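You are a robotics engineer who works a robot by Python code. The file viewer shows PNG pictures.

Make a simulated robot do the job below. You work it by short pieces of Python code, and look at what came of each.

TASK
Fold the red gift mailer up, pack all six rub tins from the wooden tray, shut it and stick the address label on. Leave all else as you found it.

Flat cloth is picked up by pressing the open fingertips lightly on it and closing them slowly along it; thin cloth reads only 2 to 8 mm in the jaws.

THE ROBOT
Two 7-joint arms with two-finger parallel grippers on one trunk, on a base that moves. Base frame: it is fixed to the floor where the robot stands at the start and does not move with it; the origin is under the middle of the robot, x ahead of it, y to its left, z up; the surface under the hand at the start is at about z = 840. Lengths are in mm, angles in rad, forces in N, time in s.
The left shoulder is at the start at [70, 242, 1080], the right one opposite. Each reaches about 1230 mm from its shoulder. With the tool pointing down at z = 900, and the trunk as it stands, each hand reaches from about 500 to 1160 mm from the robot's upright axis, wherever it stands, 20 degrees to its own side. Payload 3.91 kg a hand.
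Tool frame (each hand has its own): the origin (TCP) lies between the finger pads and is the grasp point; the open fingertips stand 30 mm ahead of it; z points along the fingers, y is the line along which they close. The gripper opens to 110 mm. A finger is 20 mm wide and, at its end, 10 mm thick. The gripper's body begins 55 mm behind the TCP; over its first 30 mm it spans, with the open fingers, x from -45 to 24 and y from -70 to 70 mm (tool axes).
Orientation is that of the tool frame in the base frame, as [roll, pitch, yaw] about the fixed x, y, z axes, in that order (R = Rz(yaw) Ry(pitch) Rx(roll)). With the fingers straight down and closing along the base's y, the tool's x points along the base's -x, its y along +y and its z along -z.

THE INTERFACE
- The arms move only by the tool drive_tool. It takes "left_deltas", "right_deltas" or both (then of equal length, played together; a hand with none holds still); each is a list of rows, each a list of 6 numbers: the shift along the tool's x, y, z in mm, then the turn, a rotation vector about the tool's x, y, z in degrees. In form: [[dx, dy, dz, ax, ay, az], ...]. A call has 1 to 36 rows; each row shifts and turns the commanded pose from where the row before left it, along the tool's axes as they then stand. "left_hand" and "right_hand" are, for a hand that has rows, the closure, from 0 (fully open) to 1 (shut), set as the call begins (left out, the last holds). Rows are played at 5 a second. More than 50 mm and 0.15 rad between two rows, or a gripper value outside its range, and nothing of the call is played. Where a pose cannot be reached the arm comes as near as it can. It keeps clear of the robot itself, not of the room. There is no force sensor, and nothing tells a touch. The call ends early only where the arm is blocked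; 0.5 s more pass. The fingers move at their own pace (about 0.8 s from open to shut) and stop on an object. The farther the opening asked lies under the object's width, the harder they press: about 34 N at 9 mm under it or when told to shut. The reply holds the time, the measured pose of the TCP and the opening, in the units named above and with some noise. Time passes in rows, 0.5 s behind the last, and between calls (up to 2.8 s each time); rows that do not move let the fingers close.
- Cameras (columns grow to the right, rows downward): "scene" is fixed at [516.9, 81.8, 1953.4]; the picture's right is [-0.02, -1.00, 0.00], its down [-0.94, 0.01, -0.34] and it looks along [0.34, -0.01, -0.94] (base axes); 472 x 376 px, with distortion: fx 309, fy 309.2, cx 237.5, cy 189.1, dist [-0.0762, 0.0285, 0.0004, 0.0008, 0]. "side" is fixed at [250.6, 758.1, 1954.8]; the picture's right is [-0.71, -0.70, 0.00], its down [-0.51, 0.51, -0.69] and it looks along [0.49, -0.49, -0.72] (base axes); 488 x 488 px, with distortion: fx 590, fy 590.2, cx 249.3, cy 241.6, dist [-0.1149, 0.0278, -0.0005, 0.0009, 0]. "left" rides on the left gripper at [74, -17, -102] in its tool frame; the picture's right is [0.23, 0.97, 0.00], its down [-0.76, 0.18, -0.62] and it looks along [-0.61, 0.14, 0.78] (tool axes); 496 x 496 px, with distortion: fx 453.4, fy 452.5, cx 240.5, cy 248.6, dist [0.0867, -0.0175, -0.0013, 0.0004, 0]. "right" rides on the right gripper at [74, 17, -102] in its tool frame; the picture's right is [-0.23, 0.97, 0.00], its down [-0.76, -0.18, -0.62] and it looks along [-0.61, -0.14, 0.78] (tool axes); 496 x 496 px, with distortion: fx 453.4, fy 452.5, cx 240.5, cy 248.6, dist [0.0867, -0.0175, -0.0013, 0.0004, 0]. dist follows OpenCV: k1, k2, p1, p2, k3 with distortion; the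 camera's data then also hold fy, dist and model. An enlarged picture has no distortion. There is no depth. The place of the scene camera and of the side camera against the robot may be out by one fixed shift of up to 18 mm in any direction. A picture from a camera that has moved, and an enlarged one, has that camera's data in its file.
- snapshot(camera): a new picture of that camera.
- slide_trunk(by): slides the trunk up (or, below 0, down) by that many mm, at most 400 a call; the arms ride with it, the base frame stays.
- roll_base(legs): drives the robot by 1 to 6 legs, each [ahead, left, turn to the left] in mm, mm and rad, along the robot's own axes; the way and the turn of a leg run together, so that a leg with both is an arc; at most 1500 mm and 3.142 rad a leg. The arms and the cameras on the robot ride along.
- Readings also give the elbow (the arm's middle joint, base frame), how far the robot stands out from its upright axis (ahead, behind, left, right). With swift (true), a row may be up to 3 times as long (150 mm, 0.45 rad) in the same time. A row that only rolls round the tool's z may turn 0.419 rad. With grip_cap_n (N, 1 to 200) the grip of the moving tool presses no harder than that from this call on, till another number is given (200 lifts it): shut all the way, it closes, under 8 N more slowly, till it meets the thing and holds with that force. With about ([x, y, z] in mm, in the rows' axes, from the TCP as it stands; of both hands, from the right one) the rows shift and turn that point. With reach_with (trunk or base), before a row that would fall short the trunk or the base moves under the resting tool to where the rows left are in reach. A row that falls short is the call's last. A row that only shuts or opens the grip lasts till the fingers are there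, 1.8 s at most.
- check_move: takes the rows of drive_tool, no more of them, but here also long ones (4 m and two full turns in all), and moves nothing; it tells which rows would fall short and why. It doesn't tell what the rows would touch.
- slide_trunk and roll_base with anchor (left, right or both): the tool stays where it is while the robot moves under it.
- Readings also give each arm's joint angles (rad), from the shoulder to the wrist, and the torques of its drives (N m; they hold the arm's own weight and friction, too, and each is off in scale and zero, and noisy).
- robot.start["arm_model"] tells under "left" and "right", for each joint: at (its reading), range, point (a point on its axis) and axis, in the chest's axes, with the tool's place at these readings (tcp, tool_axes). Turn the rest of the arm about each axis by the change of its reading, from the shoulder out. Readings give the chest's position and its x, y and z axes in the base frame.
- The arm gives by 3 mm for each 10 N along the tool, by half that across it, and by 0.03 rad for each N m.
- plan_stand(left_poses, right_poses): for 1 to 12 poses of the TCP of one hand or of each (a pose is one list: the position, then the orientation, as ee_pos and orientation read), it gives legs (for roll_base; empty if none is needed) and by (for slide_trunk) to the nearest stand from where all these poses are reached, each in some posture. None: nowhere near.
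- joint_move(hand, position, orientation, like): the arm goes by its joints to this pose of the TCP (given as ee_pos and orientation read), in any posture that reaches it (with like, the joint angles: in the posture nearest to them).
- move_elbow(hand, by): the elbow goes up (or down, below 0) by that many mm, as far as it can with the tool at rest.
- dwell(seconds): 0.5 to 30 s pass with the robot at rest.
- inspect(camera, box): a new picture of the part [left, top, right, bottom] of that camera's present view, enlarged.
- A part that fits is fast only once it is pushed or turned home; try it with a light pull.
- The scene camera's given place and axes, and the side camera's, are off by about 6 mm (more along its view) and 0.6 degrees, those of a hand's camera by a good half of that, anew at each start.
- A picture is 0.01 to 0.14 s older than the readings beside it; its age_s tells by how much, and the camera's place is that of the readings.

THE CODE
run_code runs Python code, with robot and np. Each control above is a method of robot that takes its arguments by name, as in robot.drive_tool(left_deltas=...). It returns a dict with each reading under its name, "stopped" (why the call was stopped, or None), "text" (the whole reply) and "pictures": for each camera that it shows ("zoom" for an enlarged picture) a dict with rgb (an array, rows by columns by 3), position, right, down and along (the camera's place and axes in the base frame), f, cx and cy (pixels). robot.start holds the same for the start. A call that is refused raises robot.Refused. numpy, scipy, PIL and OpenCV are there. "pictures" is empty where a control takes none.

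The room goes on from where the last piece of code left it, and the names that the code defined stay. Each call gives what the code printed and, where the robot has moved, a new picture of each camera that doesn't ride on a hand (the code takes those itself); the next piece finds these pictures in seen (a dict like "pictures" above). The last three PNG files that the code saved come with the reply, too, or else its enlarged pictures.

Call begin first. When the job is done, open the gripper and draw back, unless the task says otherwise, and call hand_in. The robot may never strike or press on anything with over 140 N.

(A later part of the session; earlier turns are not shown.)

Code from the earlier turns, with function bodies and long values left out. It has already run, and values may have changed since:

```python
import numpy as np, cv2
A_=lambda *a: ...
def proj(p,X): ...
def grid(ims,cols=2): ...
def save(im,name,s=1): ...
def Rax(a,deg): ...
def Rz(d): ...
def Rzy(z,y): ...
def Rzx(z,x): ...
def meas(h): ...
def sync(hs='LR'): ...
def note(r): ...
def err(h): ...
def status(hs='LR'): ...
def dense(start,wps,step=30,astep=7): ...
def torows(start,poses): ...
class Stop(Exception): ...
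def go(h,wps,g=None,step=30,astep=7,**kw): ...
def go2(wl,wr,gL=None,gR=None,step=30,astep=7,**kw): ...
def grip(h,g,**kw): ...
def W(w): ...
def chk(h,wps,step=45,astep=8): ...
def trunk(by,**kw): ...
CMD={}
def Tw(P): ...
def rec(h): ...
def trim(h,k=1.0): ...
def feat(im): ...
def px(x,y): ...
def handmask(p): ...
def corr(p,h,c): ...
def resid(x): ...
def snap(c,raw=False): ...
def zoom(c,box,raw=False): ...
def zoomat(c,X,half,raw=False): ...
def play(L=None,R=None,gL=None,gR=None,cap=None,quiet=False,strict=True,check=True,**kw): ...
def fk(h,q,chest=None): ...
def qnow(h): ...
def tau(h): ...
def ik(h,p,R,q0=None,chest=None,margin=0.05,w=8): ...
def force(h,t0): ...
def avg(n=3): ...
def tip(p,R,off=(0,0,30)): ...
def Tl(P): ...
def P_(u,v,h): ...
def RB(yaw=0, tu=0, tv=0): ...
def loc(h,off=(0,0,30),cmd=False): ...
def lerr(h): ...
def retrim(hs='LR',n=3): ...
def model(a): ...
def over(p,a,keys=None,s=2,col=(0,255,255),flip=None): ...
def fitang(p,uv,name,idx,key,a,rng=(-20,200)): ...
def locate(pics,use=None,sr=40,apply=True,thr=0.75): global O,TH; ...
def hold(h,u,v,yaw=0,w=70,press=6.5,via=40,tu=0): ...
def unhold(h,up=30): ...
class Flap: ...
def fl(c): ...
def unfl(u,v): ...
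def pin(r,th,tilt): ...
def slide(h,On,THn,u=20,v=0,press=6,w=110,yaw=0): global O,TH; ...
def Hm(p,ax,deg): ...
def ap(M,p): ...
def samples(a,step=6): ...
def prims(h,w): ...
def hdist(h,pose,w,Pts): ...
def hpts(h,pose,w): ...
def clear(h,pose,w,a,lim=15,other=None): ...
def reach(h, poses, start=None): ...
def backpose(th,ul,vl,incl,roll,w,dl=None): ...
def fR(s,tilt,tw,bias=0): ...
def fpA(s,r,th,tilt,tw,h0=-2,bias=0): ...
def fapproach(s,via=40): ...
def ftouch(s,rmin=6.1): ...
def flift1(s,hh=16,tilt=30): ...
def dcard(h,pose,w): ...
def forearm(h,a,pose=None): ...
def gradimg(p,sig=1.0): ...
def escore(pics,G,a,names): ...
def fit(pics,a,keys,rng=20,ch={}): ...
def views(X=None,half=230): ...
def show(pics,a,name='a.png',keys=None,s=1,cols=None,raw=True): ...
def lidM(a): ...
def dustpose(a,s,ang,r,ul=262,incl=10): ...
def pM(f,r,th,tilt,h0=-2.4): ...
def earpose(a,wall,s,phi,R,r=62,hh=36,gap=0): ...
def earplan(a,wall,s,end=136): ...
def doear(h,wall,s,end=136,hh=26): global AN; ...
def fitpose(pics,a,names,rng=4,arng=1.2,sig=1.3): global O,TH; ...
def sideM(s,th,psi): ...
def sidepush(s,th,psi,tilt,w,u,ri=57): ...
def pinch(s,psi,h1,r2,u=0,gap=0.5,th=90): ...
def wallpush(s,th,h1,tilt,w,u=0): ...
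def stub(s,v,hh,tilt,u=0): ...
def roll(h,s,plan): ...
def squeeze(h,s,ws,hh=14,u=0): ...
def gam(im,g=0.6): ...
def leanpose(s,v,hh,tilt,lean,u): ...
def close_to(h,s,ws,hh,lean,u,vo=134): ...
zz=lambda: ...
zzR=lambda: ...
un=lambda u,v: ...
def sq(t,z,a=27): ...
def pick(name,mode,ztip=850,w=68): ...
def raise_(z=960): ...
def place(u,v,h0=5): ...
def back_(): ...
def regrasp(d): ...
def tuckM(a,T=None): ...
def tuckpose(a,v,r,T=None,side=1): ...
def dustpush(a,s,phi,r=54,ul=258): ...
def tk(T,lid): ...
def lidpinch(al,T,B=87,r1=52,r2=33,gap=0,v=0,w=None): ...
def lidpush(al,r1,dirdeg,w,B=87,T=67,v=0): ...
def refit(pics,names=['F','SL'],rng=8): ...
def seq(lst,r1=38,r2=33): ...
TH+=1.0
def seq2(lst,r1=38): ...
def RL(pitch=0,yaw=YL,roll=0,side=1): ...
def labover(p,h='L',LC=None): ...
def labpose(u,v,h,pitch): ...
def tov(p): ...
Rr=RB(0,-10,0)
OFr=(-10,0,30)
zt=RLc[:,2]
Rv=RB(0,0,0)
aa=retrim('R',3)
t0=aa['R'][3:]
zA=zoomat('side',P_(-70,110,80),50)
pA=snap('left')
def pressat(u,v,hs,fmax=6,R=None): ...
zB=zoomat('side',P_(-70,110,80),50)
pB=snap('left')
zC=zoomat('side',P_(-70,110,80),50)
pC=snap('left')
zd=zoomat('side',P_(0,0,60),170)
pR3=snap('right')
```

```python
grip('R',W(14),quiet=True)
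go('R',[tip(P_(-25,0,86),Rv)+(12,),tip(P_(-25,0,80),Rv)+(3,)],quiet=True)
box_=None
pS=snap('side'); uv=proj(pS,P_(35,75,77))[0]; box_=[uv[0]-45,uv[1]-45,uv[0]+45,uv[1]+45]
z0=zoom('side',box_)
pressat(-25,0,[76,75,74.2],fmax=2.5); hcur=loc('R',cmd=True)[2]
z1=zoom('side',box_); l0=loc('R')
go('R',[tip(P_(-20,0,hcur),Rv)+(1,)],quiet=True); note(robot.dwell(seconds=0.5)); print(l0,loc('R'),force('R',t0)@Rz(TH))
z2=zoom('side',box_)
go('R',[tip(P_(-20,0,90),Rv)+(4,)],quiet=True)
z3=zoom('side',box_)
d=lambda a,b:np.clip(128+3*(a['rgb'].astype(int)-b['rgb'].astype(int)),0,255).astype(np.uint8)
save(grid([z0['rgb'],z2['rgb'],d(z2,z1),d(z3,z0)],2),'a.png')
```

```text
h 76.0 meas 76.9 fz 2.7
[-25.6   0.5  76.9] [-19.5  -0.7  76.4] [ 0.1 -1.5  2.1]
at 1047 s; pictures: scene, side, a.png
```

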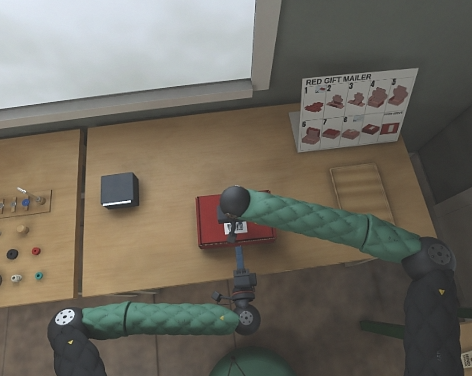

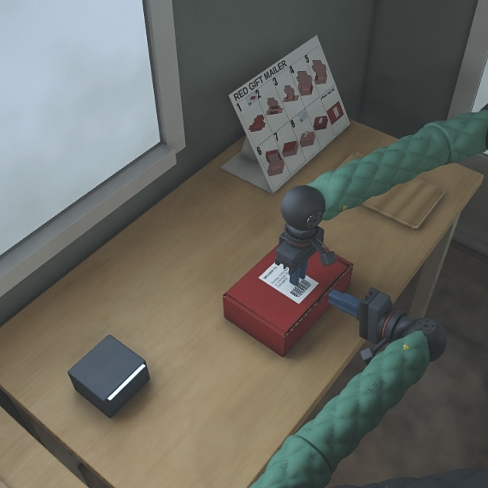

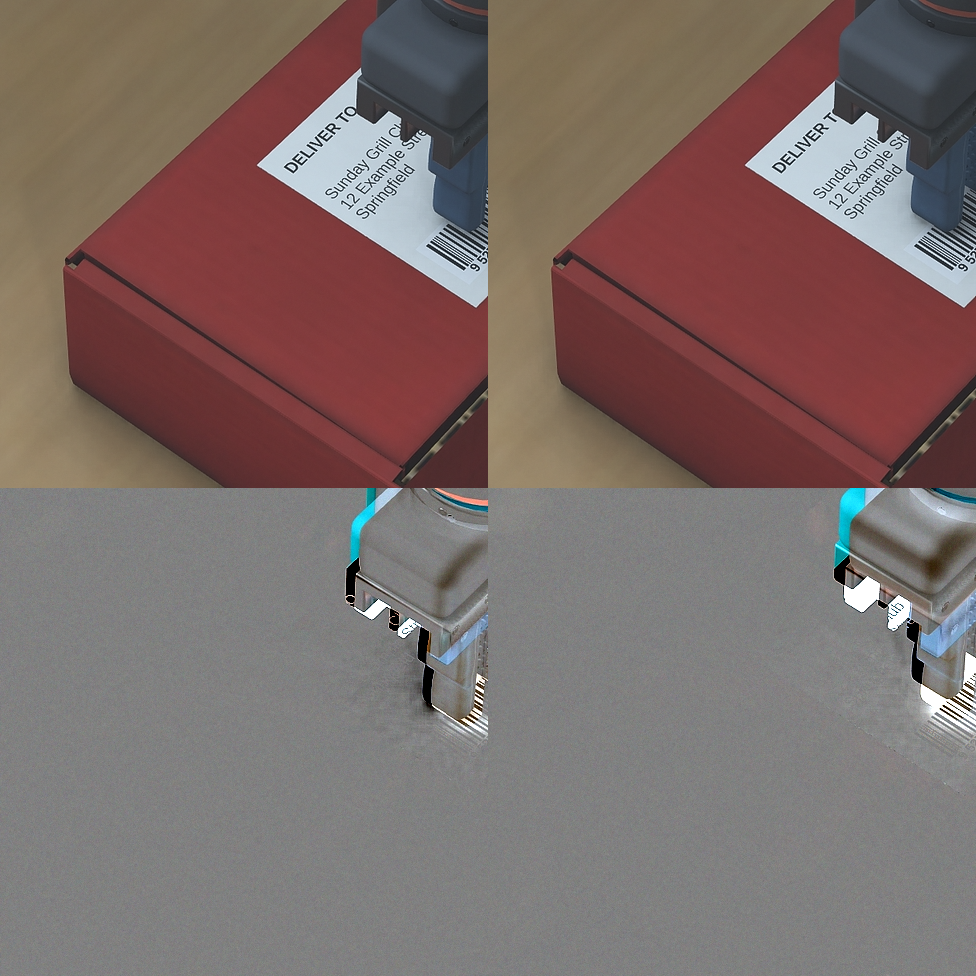

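```python
go('R',[tip(P_(-25,0,80),Rv)+(3,)],quiet=True)
pressat(-25,0,[75,73.6],fmax=20); hcur=loc('R',cmd=True)[2]
z1=zoom('side',box_); l0=loc('R')
go('R',[tip(P_(-20,0,hcur),Rv)+(1,)],quiet=True); note(robot.dwell(seconds=0.5)); print(l0,loc('R'),force('R',t0)@Rz(TH))
z2=zoom('side',box_)
go('R',[tip(P_(-20,0,90),Rv)+(4,)],quiet=True)
z3=zoom('side',box_)
save(grid([z1['rgb'],z2['rgb'],d(z2,z1),d(z3,z0)],2),'a.png')
def shift(za,zb,x,y,hw=14,s=20):
    A=cv2.cvtColor(np.ascontiguousarray(za['rgb']),cv2.COLOR_RGB2GRAY).astype(np.float32); B=cv2.cvtColor(np.ascontiguousarray(zb['rgb']),cv2.COLOR_RGB2GRAY).astype(np.float32)
    r=cv2.matchTemplate(B[y-hw-s:y+hw+s,x-hw-s:x+hw+s],A[y-hw:y+hw,x-hw:x+hw],cv2.TM_CCOEFF_NORMED); _,m,_,(c,rr)=cv2.minMaxLoc(r)
    f=lambda a,b,c_:0.5*(a-c_)/(a-2*b+c_)
    return round(c-s+f(*r[rr,c-1:c+2]),1),round(rr-s+f(*r[rr-1:rr+2,c]),1),round(m,2)
print('label',shift(z0,z3,275,165,22),'box back corner',shift(z0,z3,78,262),'box front corner',shift(z0,z3,403,462,10,14))
```

```text
h 75.0 meas 75.6 fz 2.7
h 73.6 meas 74.8 fz 2.9
[-26.   -0.2  74.8] [-20.   -0.7  74.6] [-1.9 -1.1  2.4]
label (np.float32(-0.2), np.float32(-0.1), 0.99) box back corner (np.float32(-0.2), np.float32(-0.1), 0.98) box front corner (np.float32(-0.3), np.float32(-0.3), 0.97)
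at 1054 s; pictures: scene, side, a.png
```

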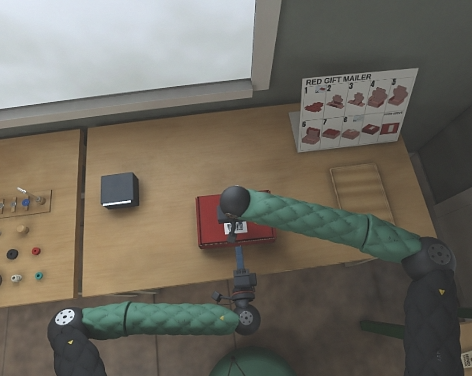

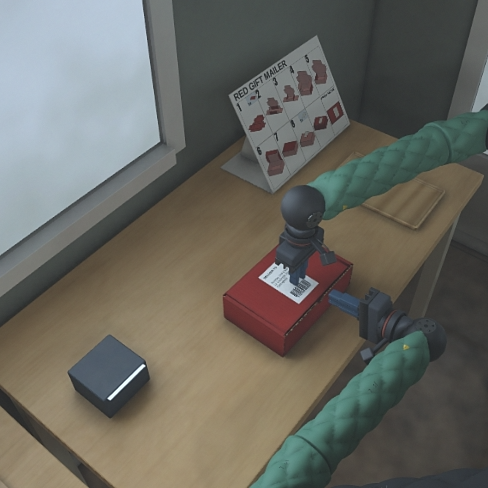

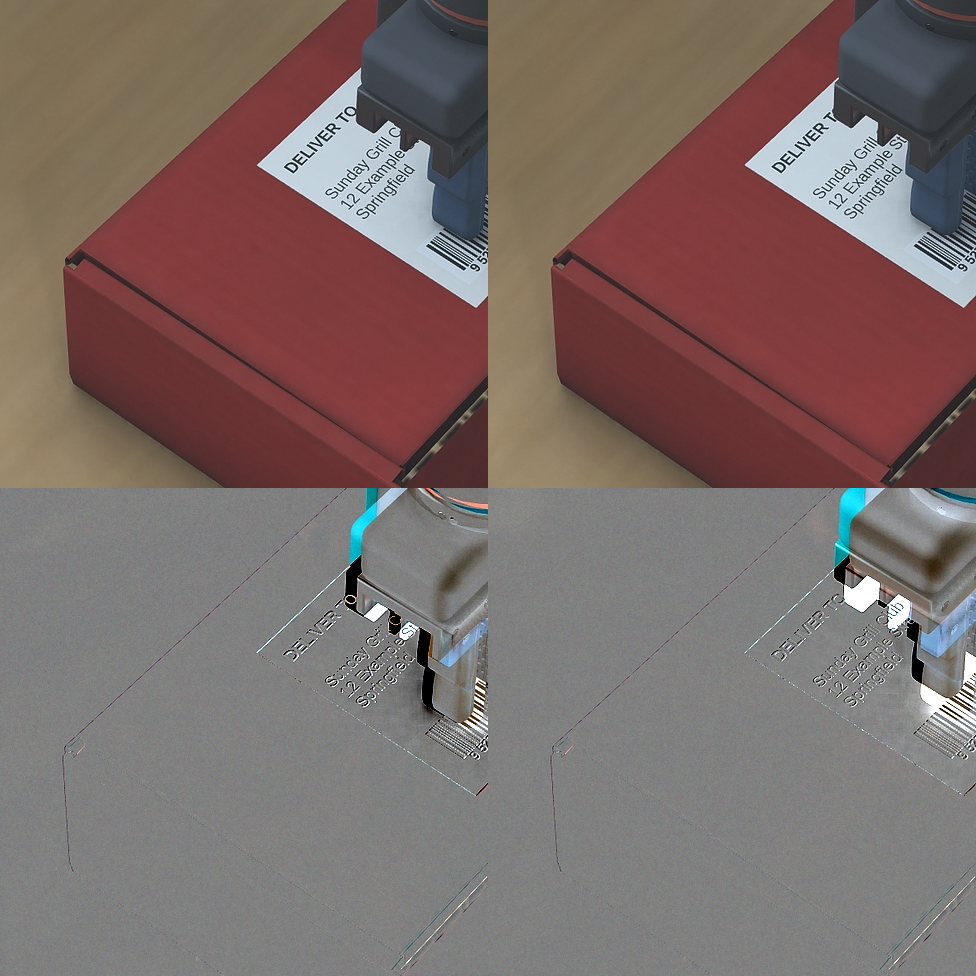

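```python
go('R',[tip(P_(-20,0,200),Rv)+(20,)],quiet=True)
go('L',[(CMD['L'][0]+[0,30,110],None,20)],quiet=True)
go2([(A_(690,330,1120),RL(25,TH)),(A_(680,400,1150),RL(45,TH))],[(A_(720,-200,1150),Rv),(A_(660,-380,1170),Rv)],gL=0,gR=0)
note(robot.dwell(seconds=8))
s0=robot.start['pictures']; sc=snap('scene'); sd=snap('side')
save(grid([cv2.resize(np.ascontiguousarray(x['rgb']),None,fx=1.5,fy=1.5,interpolation=cv2.INTER_CUBIC) for x in (s0['scene'],sc,s0['side'],sd)],2),'a.png')
pb=views(half=165); save(grid([cv2.resize(np.ascontiguousarray(x['rgb']),None,fx=1.5,fy=1.5,interpolation=cv2.INTER_CUBIC) for x in pb],2),'b.png')
```

```text
L t=1062 p [ 675.5  400.3 1151.7] err [-4.5  0.3  1.7] [-0.1 -0.5  0.1] w 110.1 q [1.26, 1.38, -1.24, 2.32, 0.85, -1.23, -0.45] elb [ 205.  766. 1261.]
R t=1062 p [ 658.9 -380.  1173.3] err [-1.1  0.   3.3] [-0.4 -0.   0.1] w 109.7 q [1.58, 1.2, -1.42, 2.06, -1.5, 1.71, -2.36] elb [ 303. -733. 1294.]
at 1070 s; pictures: scene, side, a.png, b.png
```

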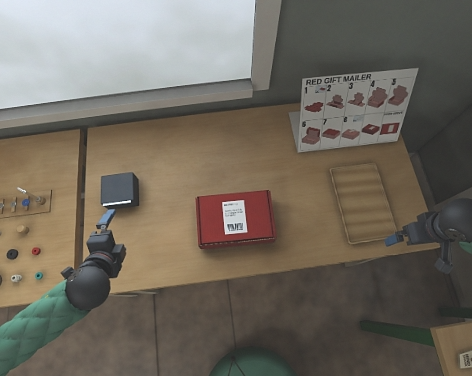

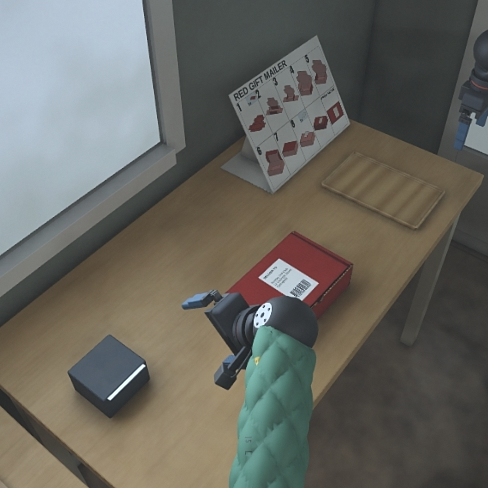

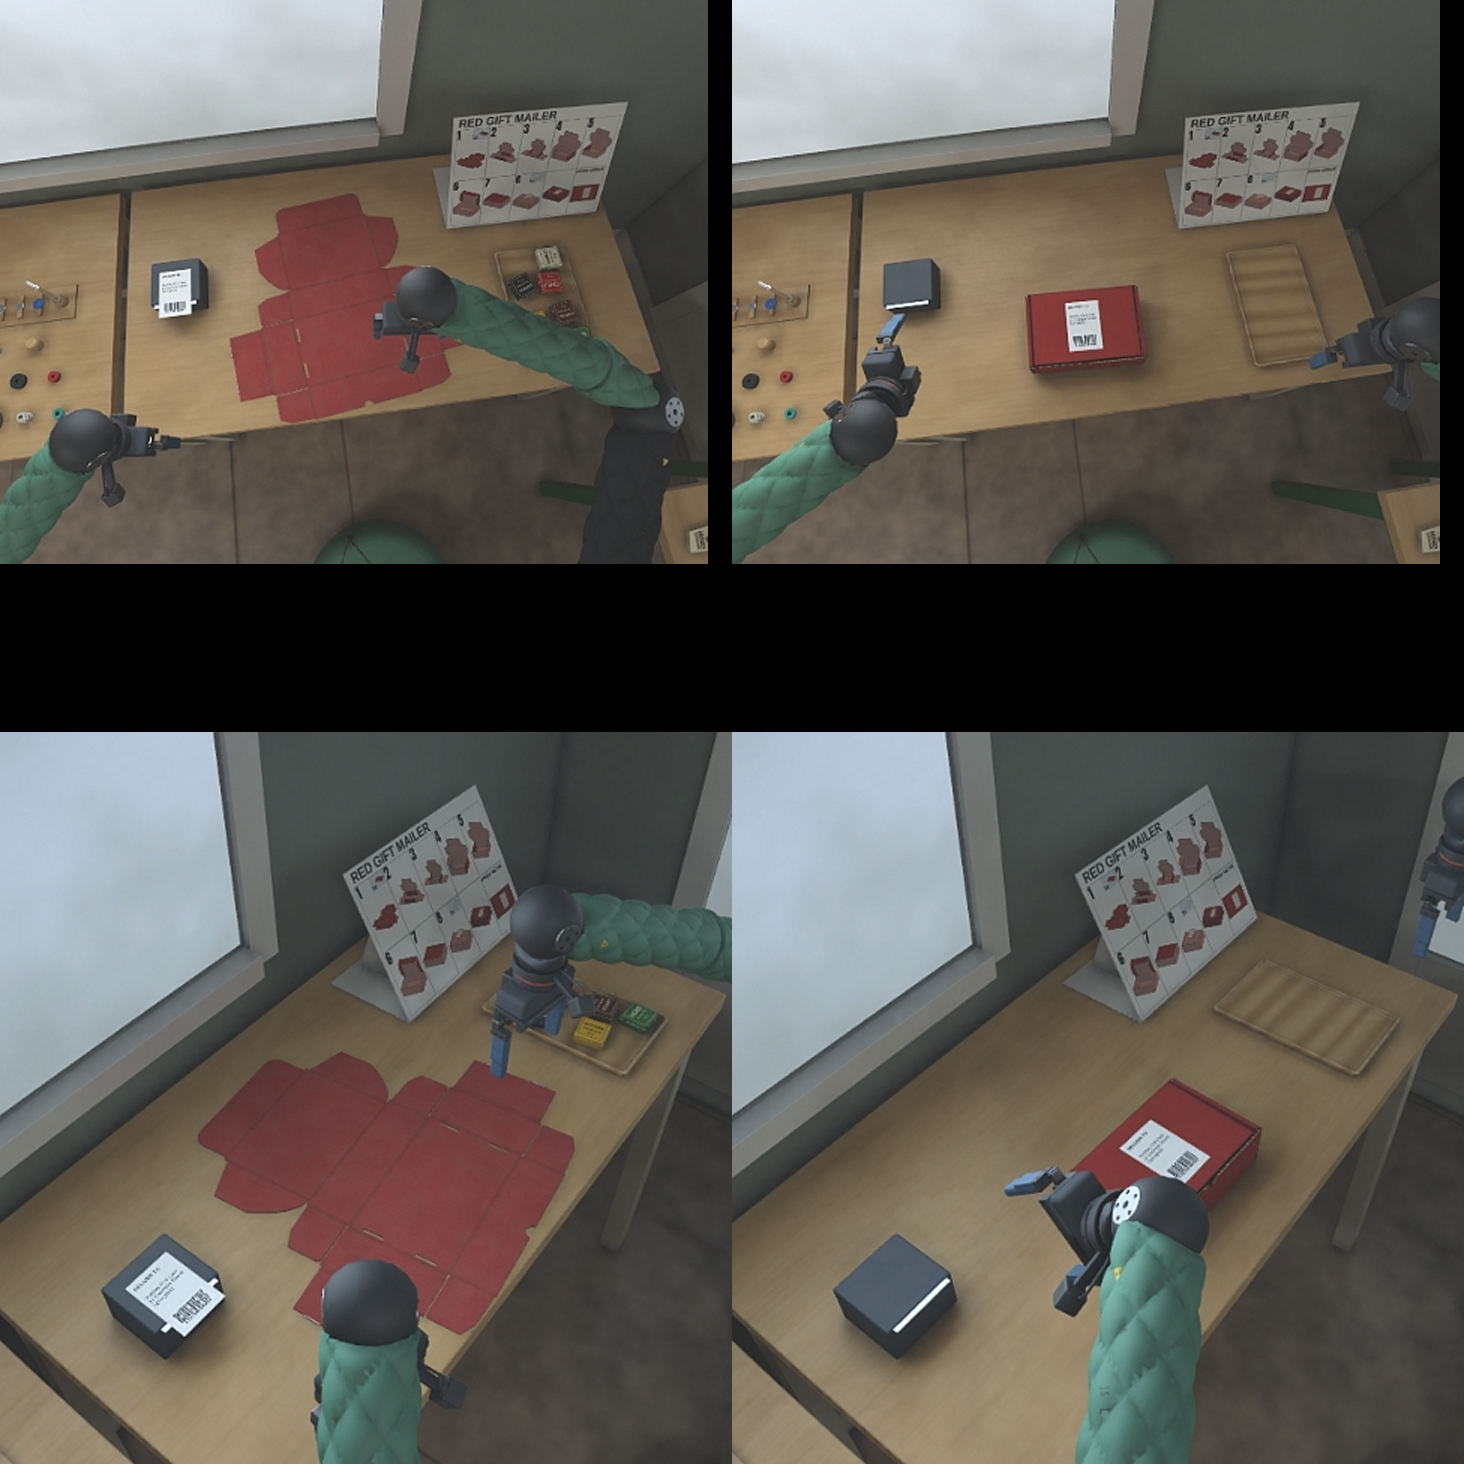

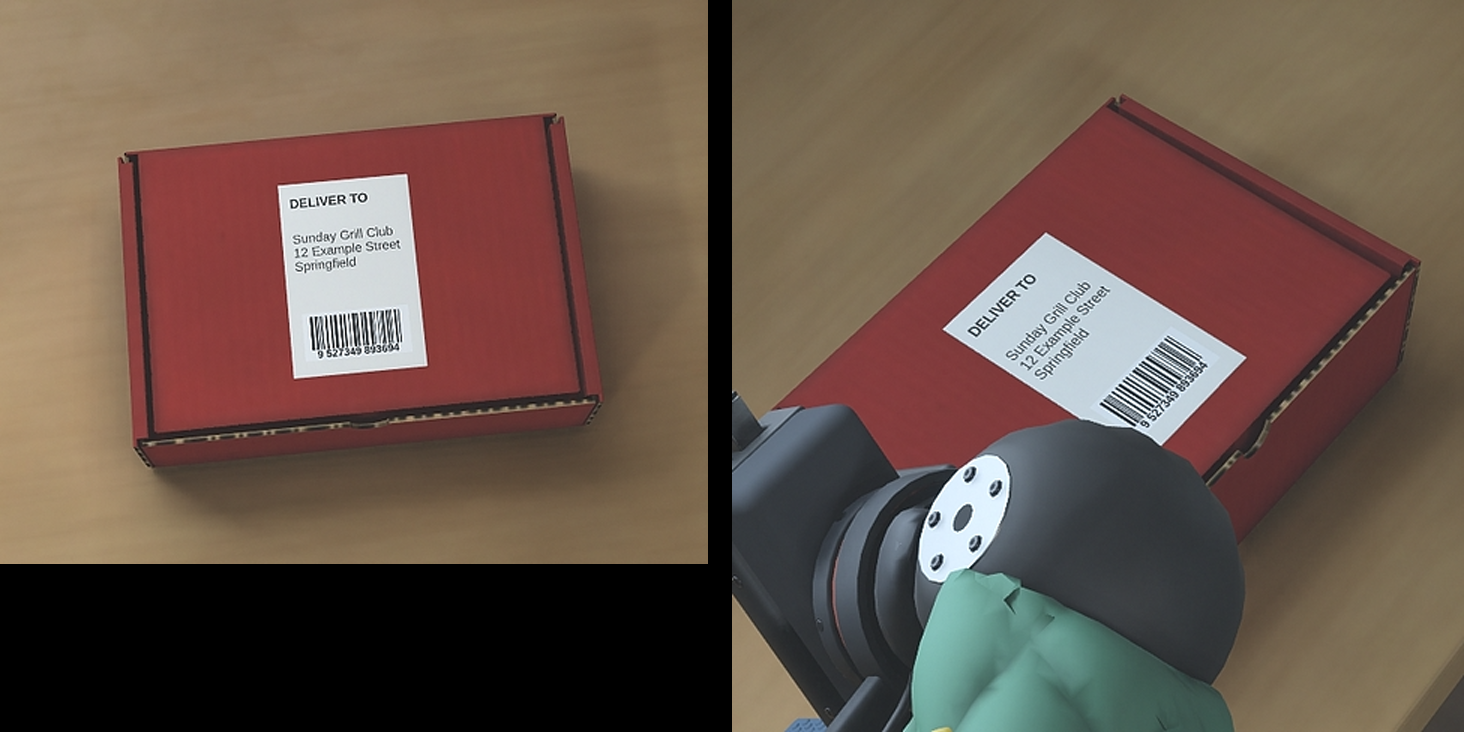

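Request:
hand_in()

```text
Handed in.
```

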